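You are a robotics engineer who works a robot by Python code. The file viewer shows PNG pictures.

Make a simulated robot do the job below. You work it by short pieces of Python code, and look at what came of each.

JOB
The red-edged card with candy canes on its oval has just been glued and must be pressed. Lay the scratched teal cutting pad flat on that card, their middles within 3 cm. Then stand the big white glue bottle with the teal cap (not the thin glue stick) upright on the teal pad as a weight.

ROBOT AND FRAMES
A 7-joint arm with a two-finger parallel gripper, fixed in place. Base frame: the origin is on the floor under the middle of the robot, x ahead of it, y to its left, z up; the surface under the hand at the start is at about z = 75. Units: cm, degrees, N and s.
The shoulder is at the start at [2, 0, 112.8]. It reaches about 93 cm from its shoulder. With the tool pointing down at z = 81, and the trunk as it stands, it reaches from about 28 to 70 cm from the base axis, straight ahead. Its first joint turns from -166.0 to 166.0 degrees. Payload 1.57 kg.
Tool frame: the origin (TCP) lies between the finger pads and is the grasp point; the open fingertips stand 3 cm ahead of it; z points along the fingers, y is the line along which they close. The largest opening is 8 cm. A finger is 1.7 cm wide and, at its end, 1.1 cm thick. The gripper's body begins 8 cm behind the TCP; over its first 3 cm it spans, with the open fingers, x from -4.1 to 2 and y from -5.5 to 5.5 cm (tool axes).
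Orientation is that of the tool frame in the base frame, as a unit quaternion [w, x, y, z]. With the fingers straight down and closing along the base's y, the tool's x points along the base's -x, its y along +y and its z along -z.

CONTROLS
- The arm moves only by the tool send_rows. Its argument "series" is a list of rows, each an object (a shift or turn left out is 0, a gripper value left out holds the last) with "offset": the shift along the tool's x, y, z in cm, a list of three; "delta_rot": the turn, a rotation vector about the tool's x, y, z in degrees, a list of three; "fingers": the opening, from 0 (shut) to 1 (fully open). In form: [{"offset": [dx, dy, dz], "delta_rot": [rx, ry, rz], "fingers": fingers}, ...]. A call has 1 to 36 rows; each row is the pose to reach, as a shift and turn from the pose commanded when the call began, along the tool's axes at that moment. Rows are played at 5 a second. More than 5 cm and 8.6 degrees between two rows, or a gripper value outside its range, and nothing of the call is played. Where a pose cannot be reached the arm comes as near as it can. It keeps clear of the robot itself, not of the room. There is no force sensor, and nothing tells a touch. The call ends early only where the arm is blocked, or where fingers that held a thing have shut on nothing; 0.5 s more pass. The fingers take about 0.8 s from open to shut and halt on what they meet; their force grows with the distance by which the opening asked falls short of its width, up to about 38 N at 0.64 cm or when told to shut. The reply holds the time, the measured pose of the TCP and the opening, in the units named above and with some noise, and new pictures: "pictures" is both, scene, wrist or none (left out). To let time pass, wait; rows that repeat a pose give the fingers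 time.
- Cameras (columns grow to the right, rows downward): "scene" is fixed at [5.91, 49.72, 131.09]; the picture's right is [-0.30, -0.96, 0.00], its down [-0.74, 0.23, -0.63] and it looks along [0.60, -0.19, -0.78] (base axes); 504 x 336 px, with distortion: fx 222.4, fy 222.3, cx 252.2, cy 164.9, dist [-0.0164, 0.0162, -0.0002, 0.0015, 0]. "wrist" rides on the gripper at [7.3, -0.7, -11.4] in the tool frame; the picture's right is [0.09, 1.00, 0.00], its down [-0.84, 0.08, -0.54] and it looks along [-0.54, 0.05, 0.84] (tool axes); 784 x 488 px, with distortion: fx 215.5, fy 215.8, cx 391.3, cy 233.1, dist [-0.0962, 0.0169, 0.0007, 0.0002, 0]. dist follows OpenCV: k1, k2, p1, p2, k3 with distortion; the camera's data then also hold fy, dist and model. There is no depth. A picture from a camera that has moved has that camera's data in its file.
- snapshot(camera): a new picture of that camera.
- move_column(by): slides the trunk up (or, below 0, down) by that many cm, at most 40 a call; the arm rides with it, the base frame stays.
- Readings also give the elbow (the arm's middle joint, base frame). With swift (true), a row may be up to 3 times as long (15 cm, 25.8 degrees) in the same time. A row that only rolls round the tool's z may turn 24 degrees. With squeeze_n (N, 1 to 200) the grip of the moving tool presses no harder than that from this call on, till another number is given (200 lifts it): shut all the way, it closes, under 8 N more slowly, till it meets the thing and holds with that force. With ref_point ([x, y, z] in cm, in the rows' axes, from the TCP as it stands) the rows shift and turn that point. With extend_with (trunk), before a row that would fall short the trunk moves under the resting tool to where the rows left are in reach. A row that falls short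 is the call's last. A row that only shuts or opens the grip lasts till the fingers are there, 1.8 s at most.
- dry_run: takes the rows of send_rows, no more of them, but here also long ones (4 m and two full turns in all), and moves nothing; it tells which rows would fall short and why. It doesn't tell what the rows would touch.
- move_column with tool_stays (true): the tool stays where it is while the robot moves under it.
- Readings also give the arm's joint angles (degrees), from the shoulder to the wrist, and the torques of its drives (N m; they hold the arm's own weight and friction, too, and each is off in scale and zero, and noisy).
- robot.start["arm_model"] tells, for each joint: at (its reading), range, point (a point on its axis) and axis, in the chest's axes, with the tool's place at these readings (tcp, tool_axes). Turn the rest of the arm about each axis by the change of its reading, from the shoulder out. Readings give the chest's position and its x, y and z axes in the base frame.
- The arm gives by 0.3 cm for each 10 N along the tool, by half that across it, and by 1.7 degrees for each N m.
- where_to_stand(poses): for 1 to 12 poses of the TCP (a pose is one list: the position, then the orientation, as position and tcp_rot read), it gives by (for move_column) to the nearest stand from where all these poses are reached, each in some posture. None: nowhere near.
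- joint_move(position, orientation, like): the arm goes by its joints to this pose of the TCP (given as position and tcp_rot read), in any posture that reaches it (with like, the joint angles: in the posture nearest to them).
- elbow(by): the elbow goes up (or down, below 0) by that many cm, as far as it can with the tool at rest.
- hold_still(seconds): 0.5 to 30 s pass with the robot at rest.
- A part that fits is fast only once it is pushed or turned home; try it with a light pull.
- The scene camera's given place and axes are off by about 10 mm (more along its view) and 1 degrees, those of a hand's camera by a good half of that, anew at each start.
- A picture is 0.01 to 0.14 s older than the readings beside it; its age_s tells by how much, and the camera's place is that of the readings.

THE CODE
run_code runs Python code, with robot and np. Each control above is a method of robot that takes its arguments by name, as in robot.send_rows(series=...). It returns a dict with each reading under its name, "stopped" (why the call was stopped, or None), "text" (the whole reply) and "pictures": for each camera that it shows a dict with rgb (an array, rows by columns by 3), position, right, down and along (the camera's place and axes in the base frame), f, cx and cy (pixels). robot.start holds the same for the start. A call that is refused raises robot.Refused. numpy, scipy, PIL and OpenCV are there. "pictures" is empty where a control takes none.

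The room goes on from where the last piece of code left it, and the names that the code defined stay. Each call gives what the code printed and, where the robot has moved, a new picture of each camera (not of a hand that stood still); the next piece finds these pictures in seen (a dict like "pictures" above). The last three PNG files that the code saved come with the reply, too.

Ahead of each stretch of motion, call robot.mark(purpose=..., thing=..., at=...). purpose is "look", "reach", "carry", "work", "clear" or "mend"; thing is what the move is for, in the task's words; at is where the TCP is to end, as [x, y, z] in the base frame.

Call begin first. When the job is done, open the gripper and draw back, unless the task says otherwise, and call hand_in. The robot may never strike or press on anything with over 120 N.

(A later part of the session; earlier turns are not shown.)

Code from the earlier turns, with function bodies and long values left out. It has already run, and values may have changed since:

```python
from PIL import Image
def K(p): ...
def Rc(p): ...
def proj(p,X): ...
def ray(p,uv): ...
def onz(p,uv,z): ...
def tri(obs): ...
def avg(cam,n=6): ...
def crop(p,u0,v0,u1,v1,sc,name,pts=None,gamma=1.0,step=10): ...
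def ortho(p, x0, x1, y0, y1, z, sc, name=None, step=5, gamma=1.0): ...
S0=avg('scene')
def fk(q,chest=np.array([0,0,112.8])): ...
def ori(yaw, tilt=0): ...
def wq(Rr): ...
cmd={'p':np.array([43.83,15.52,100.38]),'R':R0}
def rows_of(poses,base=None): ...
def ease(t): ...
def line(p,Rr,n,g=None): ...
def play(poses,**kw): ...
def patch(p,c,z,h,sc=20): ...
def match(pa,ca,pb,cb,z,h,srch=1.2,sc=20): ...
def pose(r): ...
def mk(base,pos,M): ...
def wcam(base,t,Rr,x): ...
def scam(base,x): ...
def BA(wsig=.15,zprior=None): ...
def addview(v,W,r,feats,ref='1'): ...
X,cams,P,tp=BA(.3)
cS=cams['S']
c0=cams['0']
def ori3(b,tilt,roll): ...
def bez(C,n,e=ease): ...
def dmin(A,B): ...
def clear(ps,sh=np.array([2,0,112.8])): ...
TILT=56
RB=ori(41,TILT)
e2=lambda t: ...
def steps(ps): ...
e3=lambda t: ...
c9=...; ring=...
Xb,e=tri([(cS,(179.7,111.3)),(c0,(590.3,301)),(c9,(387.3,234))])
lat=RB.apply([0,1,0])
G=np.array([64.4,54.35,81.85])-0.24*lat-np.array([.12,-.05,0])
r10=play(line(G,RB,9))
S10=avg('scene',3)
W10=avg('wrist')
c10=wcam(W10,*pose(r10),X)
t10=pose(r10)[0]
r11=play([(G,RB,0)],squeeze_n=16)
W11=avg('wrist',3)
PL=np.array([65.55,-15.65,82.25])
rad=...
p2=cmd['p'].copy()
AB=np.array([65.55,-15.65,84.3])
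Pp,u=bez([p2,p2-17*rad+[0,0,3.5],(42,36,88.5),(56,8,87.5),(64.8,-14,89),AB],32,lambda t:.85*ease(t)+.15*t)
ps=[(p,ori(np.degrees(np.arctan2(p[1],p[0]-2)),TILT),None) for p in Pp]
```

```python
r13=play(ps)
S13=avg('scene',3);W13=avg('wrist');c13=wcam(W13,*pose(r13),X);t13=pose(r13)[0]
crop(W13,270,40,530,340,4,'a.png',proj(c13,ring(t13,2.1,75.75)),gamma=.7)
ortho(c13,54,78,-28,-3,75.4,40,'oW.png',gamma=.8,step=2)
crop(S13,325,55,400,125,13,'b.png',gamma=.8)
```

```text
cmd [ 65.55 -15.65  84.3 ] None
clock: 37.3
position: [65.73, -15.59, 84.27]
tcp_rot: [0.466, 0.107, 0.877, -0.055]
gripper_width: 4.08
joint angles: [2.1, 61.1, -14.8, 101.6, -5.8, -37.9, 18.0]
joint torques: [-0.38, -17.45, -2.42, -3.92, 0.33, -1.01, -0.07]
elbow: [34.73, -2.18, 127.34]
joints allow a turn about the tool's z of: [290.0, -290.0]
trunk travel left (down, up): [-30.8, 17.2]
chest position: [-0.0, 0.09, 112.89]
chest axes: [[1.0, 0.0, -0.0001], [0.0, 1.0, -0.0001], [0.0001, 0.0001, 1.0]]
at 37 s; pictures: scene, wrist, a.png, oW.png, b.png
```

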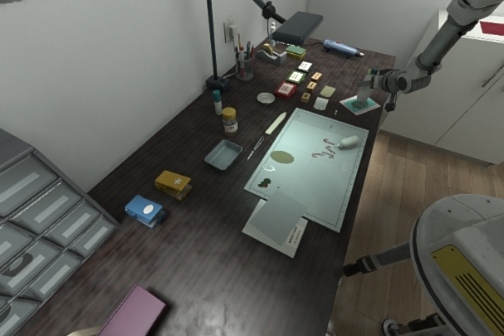

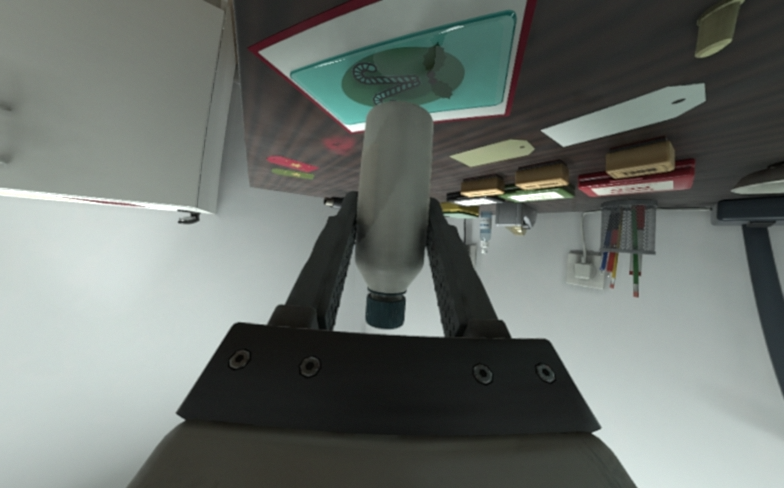

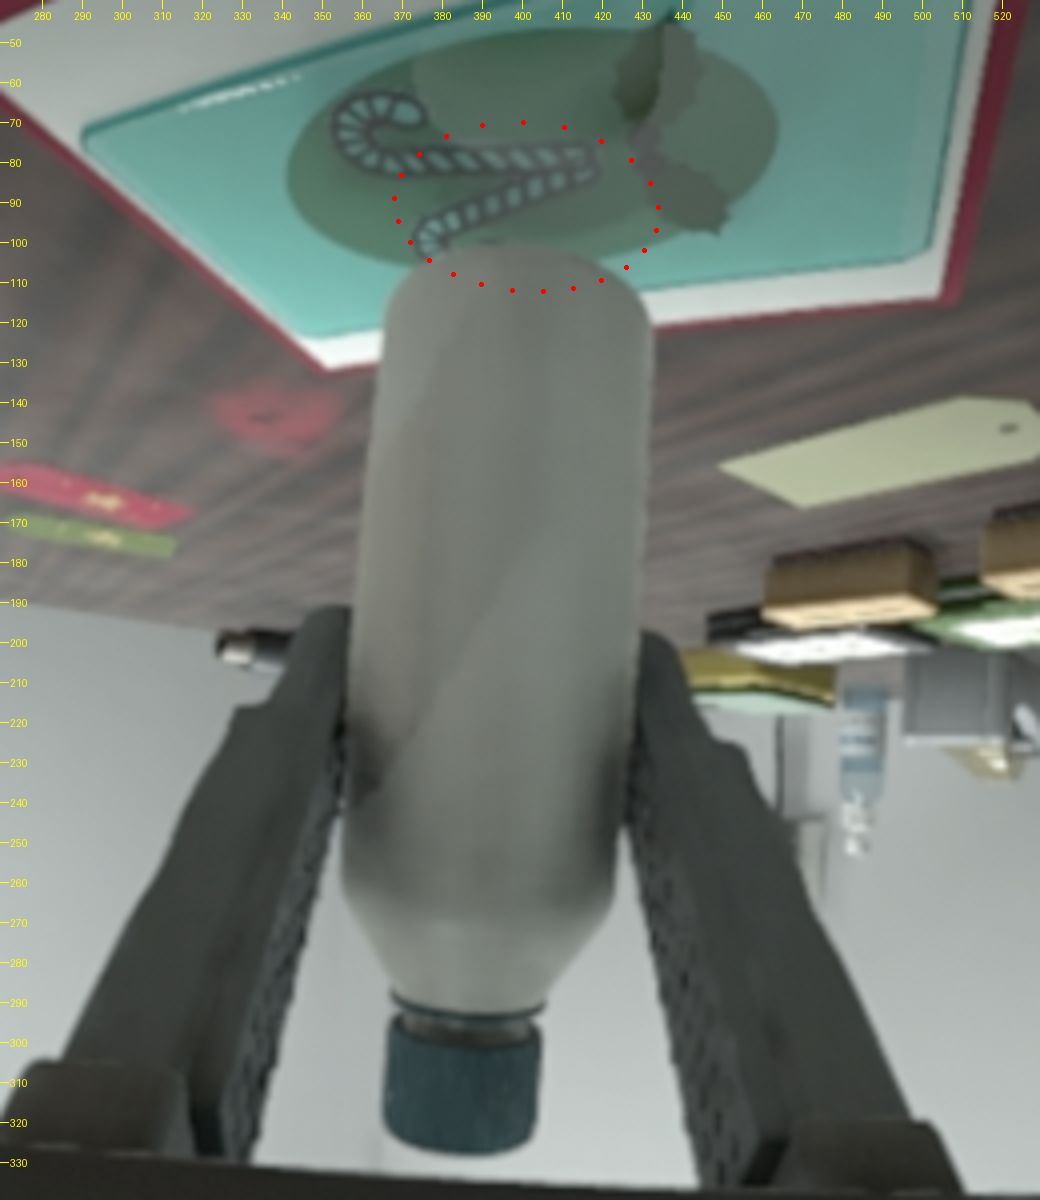

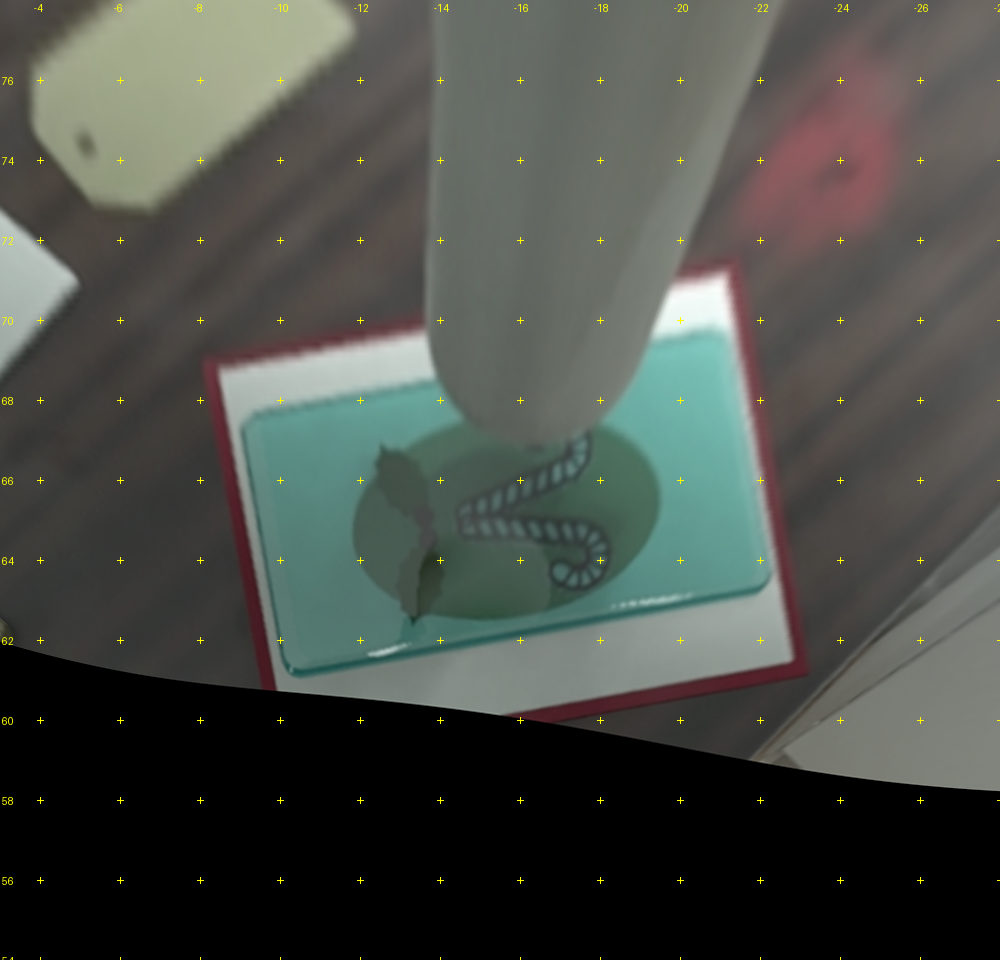

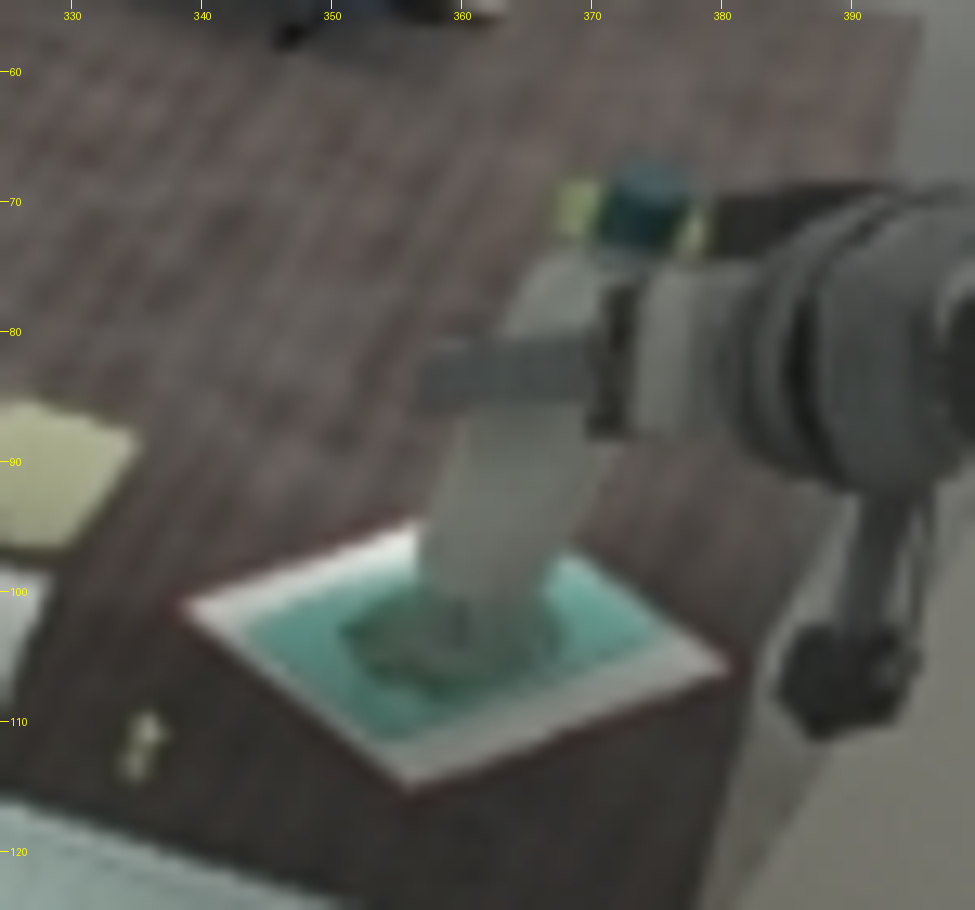

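```python
PL=np.array([65.35,-15.68,82.2])
robot.mark(purpose='carry',thing='big white glue bottle with the teal cap',at=PL.tolist())
r14=play(line(PL,cmd['R'],7))
S14=avg('scene',3);W14=avg('wrist')
a=crop(W13,270,40,530,340,3,'a.png',gamma=.7,step=20);b=crop(W14,270,40,530,340,3,'a.png',gamma=.7,step=20)
Image.fromarray(np.hstack([a,b])).save('a.png')
```

```text
cmd [ 65.35 -15.68  82.2 ] None
clock: 39.1
position: [65.49, -15.59, 82.27]
tcp_rot: [0.466, 0.109, 0.876, -0.056]
gripper_width: 4.08
joint angles: [2.1, 63.9, -14.6, 100.5, -4.8, -39.5, 17.7]
joint torques: [0.2, -16.56, -1.86, -3.73, 0.14, -0.69, 0.03]
elbow: [35.44, -2.17, 125.59]
joints allow a turn about the tool's z of: [290.0, -290.0]
trunk travel left (down, up): [-30.8, 17.2]
chest position: [-0.02, 0.08, 112.89]
chest axes: [[1.0, 0.0, 0.0001], [0.0, 1.0, 0.0], [-0.0001, 0.0, 1.0]]
at 39 s; pictures: scene, wrist, a.png
```

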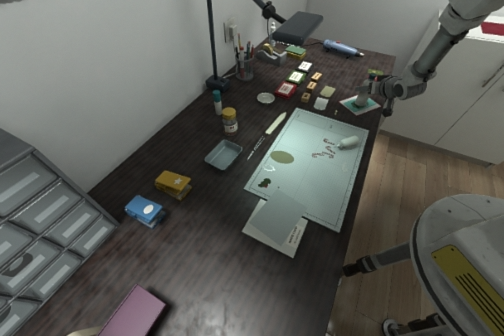

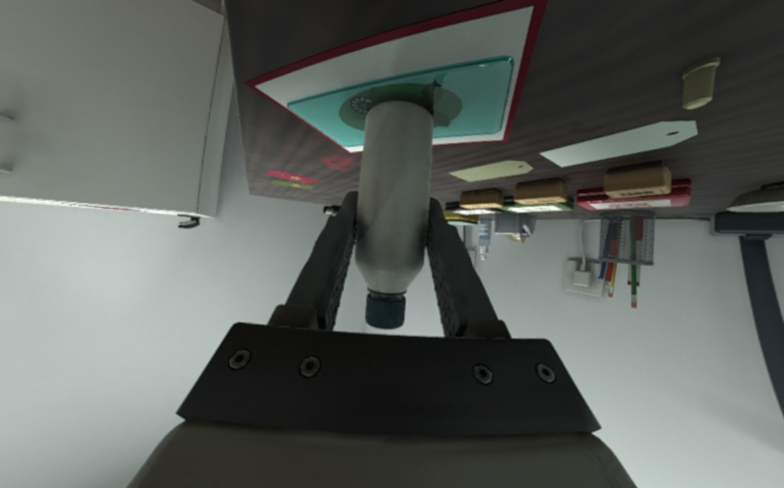

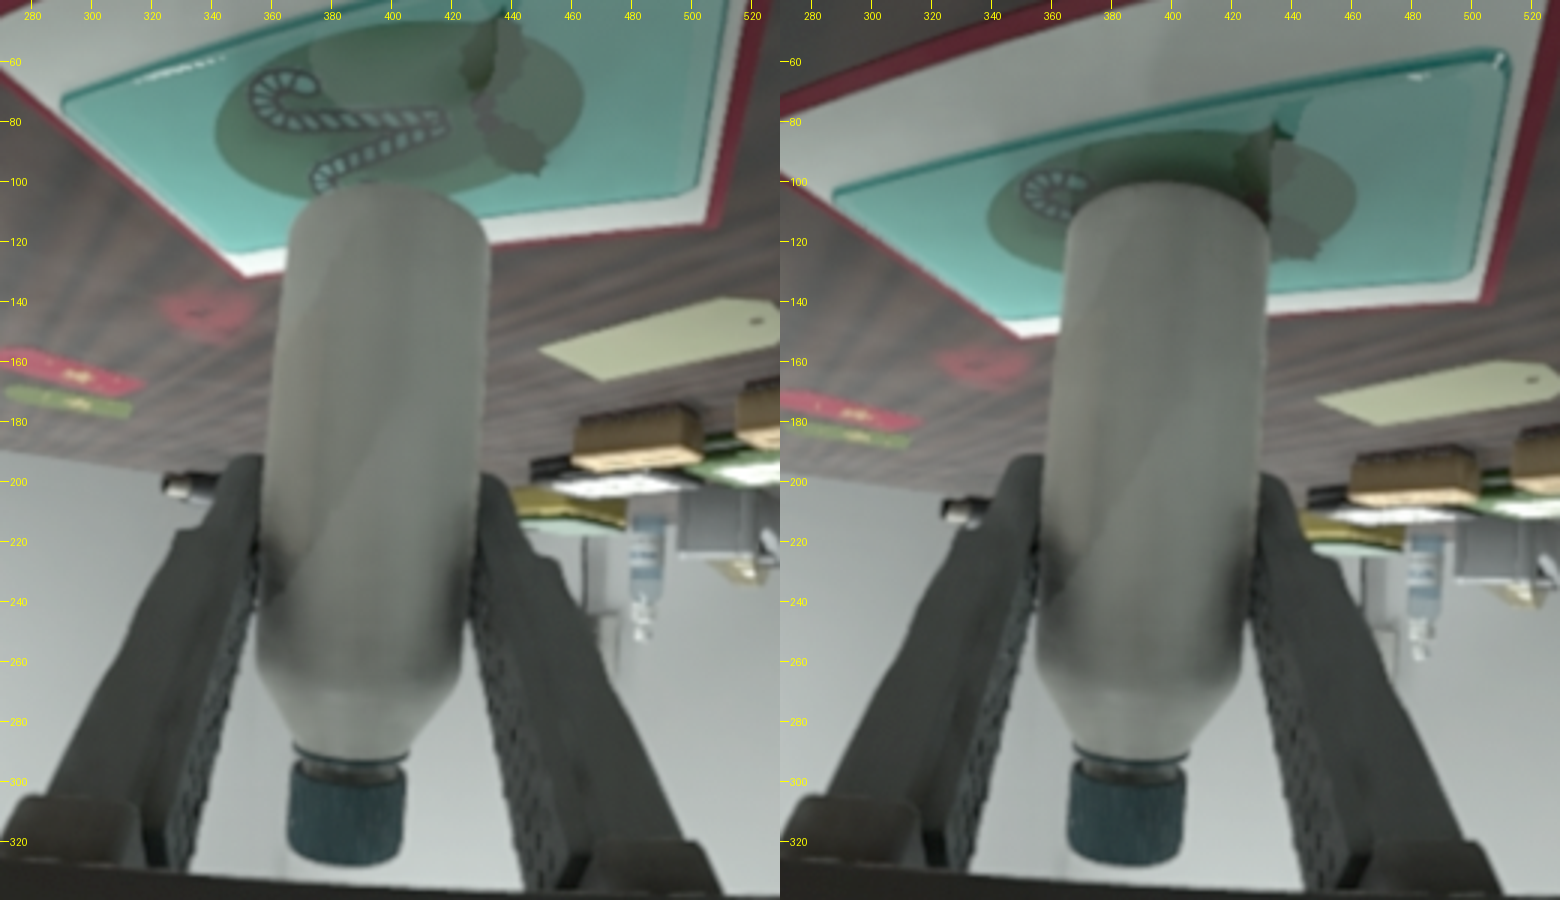

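```python
back=PL-13*cmd['R'].apply([0,0,1])
robot.mark(purpose='clear',thing='big white glue bottle with the teal cap',at=back.tolist())
r15=play([(PL,cmd['R'],1.0)]+line(back,cmd['R'],10))
S15=avg('scene');W15=avg('wrist');c15=wcam(W15,*pose(r15),X)
crop(W15,290,60,510,240,6,'a.png',gamma=.7)
Image.fromarray(np.vstack([S0['rgb'],S15['rgb']])).resize((1008,1344),Image.LANCZOS).save('b.png')
ortho(c15,54,78,-28,-3,75.3,40,'oW.png',gamma=.8,step=2)
```

```text
cmd [ 54.89 -13.1   89.47] None
clock: 42.2
position: [54.93, -13.14, 89.46]
tcp_rot: [0.466, 0.109, 0.876, -0.057]
gripper_width: 7.99
joint angles: [-1.6, 47.6, -17.1, 126.8, -5.1, -49.2, 16.1]
joint torques: [-0.49, -14.12, -1.55, -2.5, 0.32, -0.93, -0.04]
elbow: [30.84, -0.31, 134.82]
joints allow a turn about the tool's z of: [290.0, -290.0]
trunk travel left (down, up): [-30.8, 17.2]
chest position: [-0.01, 0.08, 112.87]
chest axes: [[1.0, 0.0, 0.0], [0.0, 1.0, 0.0], [0.0, 0.0, 1.0]]
at 42 s; pictures: scene, wrist, a.png, b.png, oW.png
```

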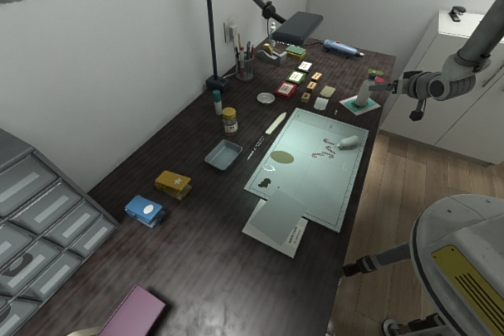

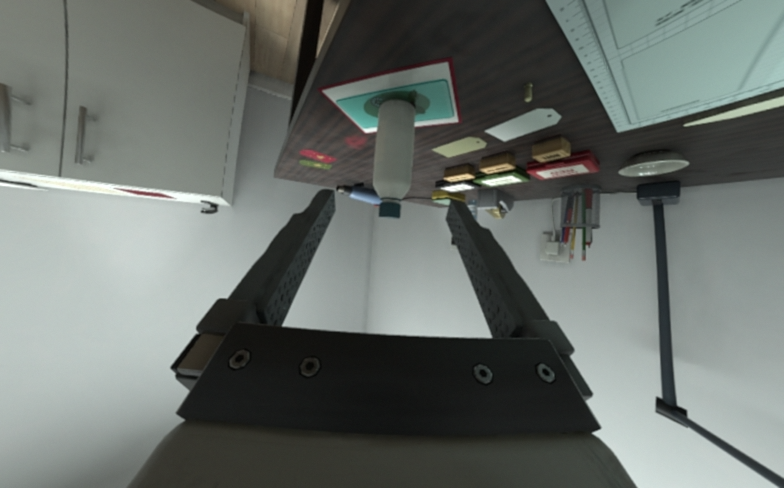

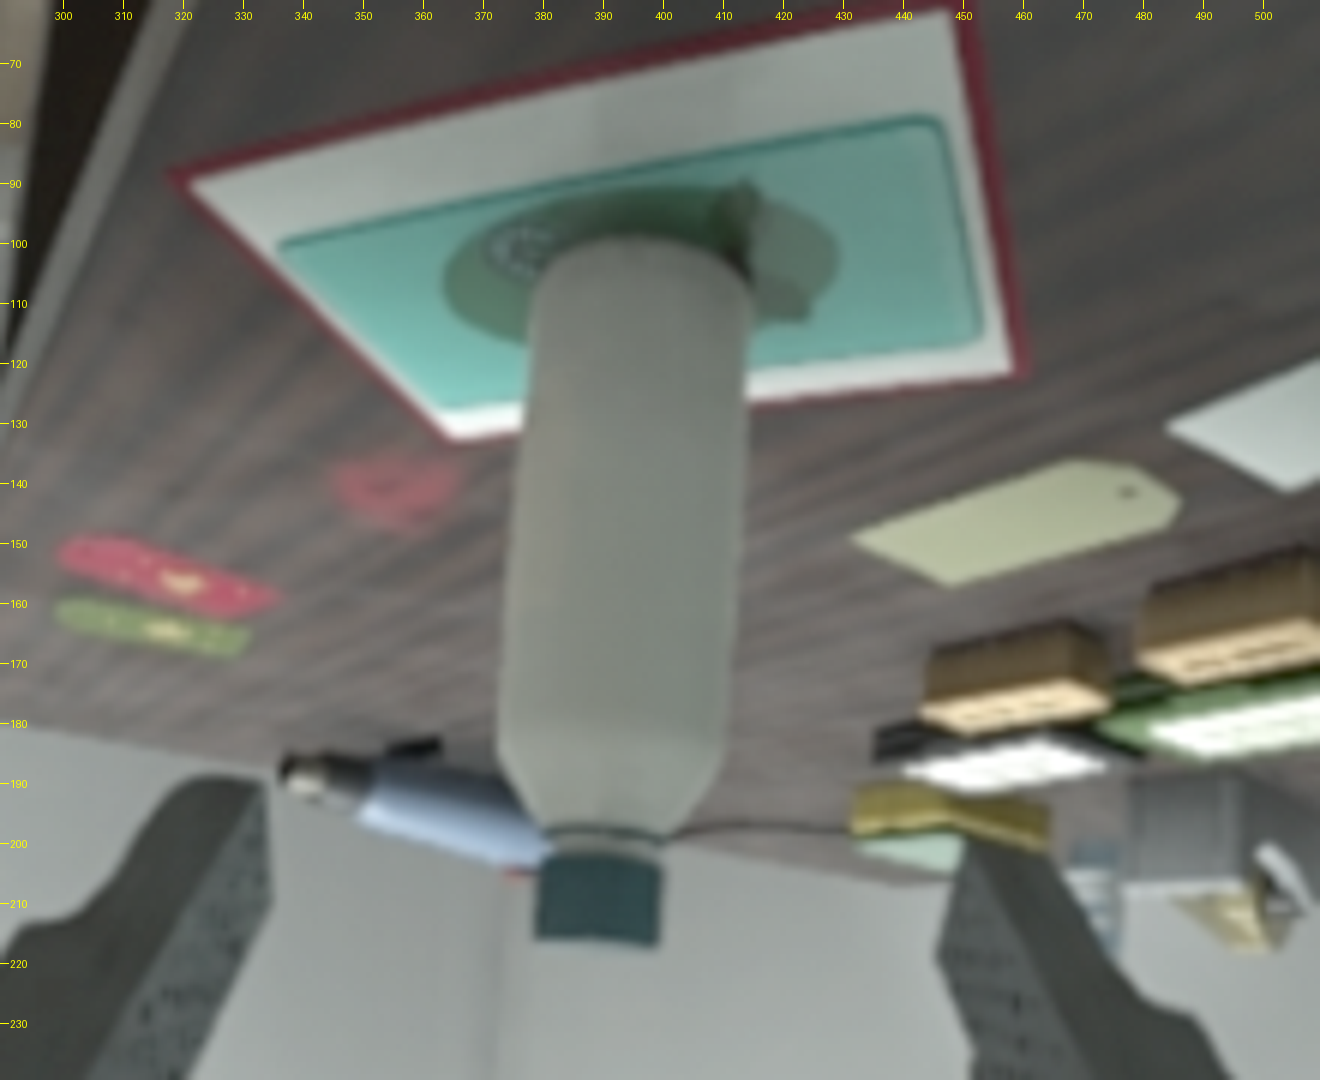

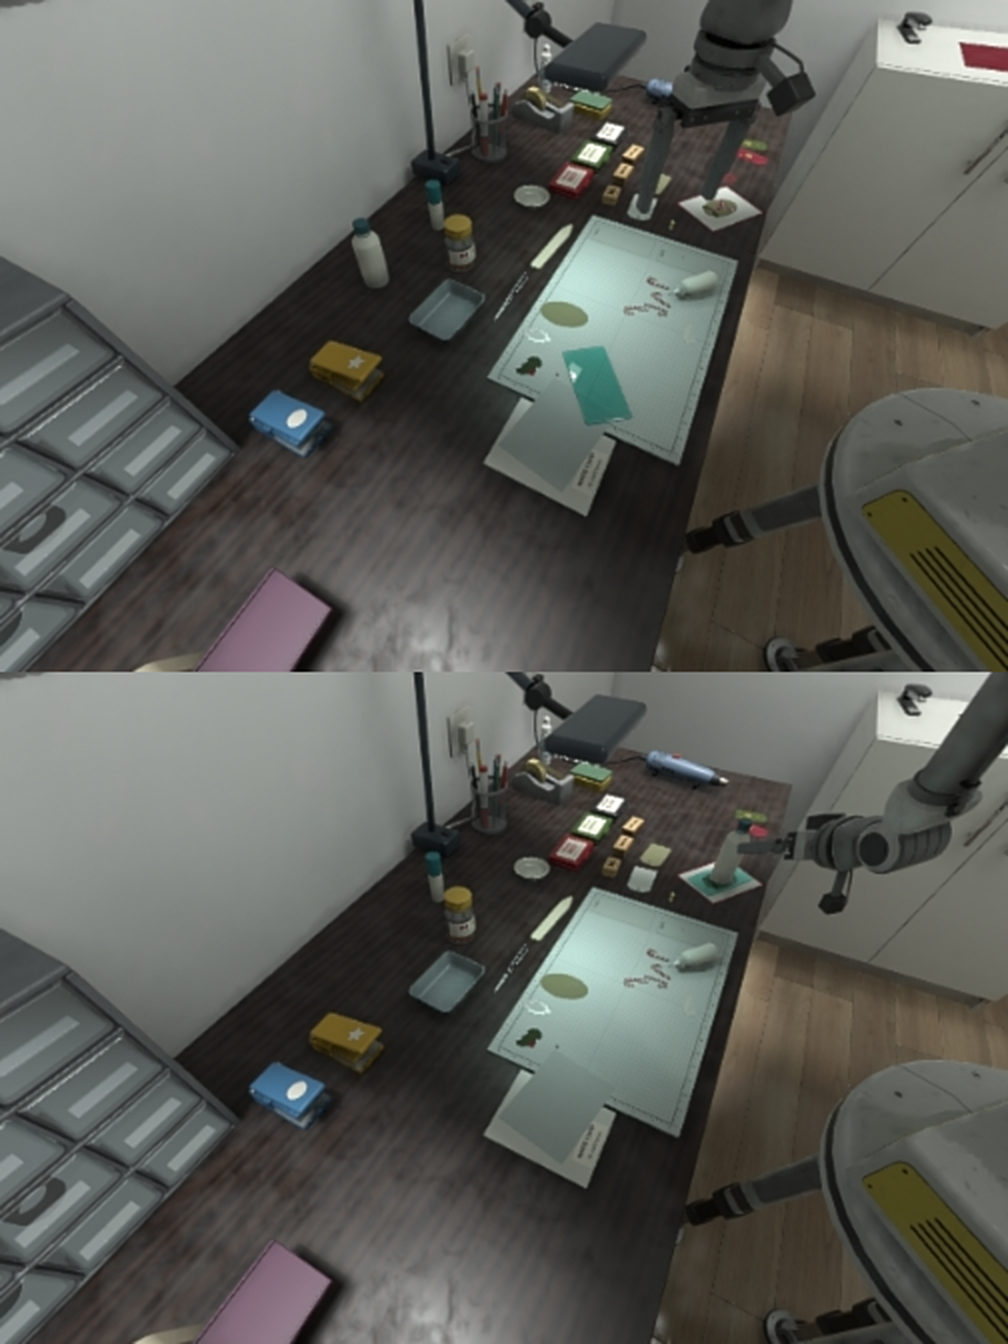

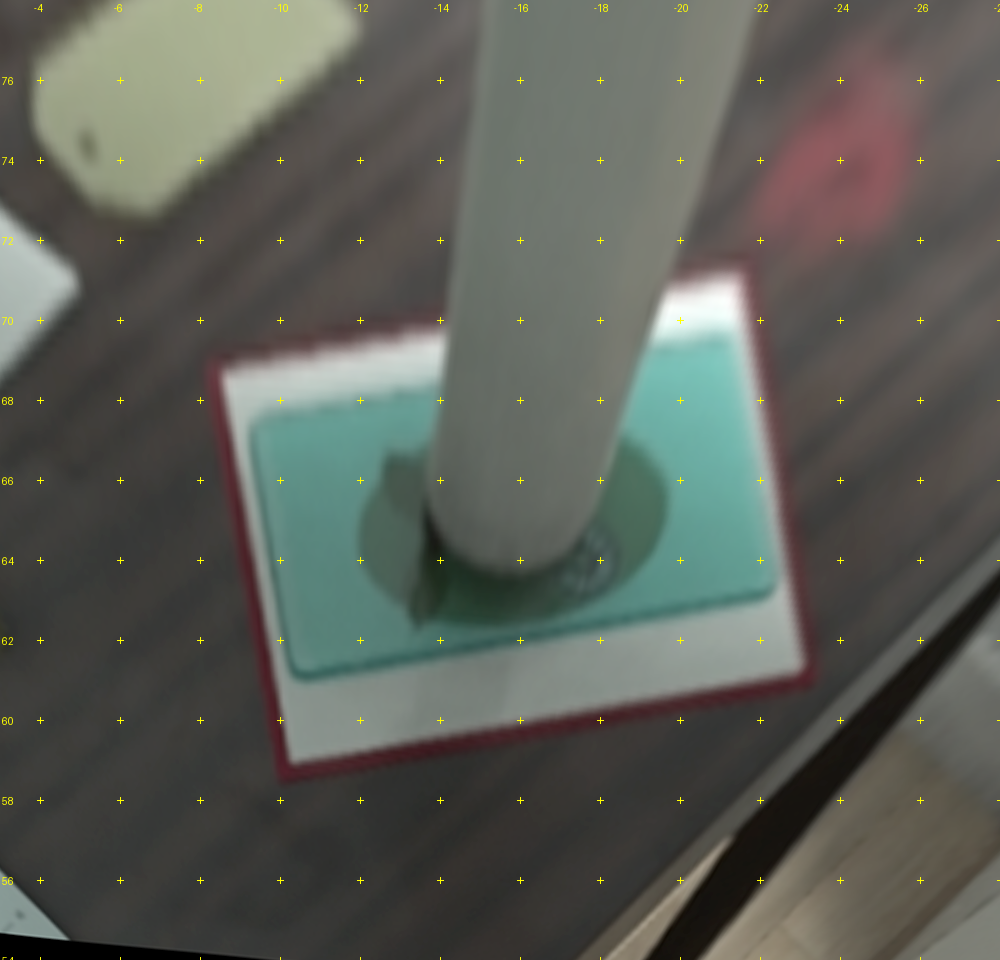

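Request:
hand_in()

```text
Handed in.
```

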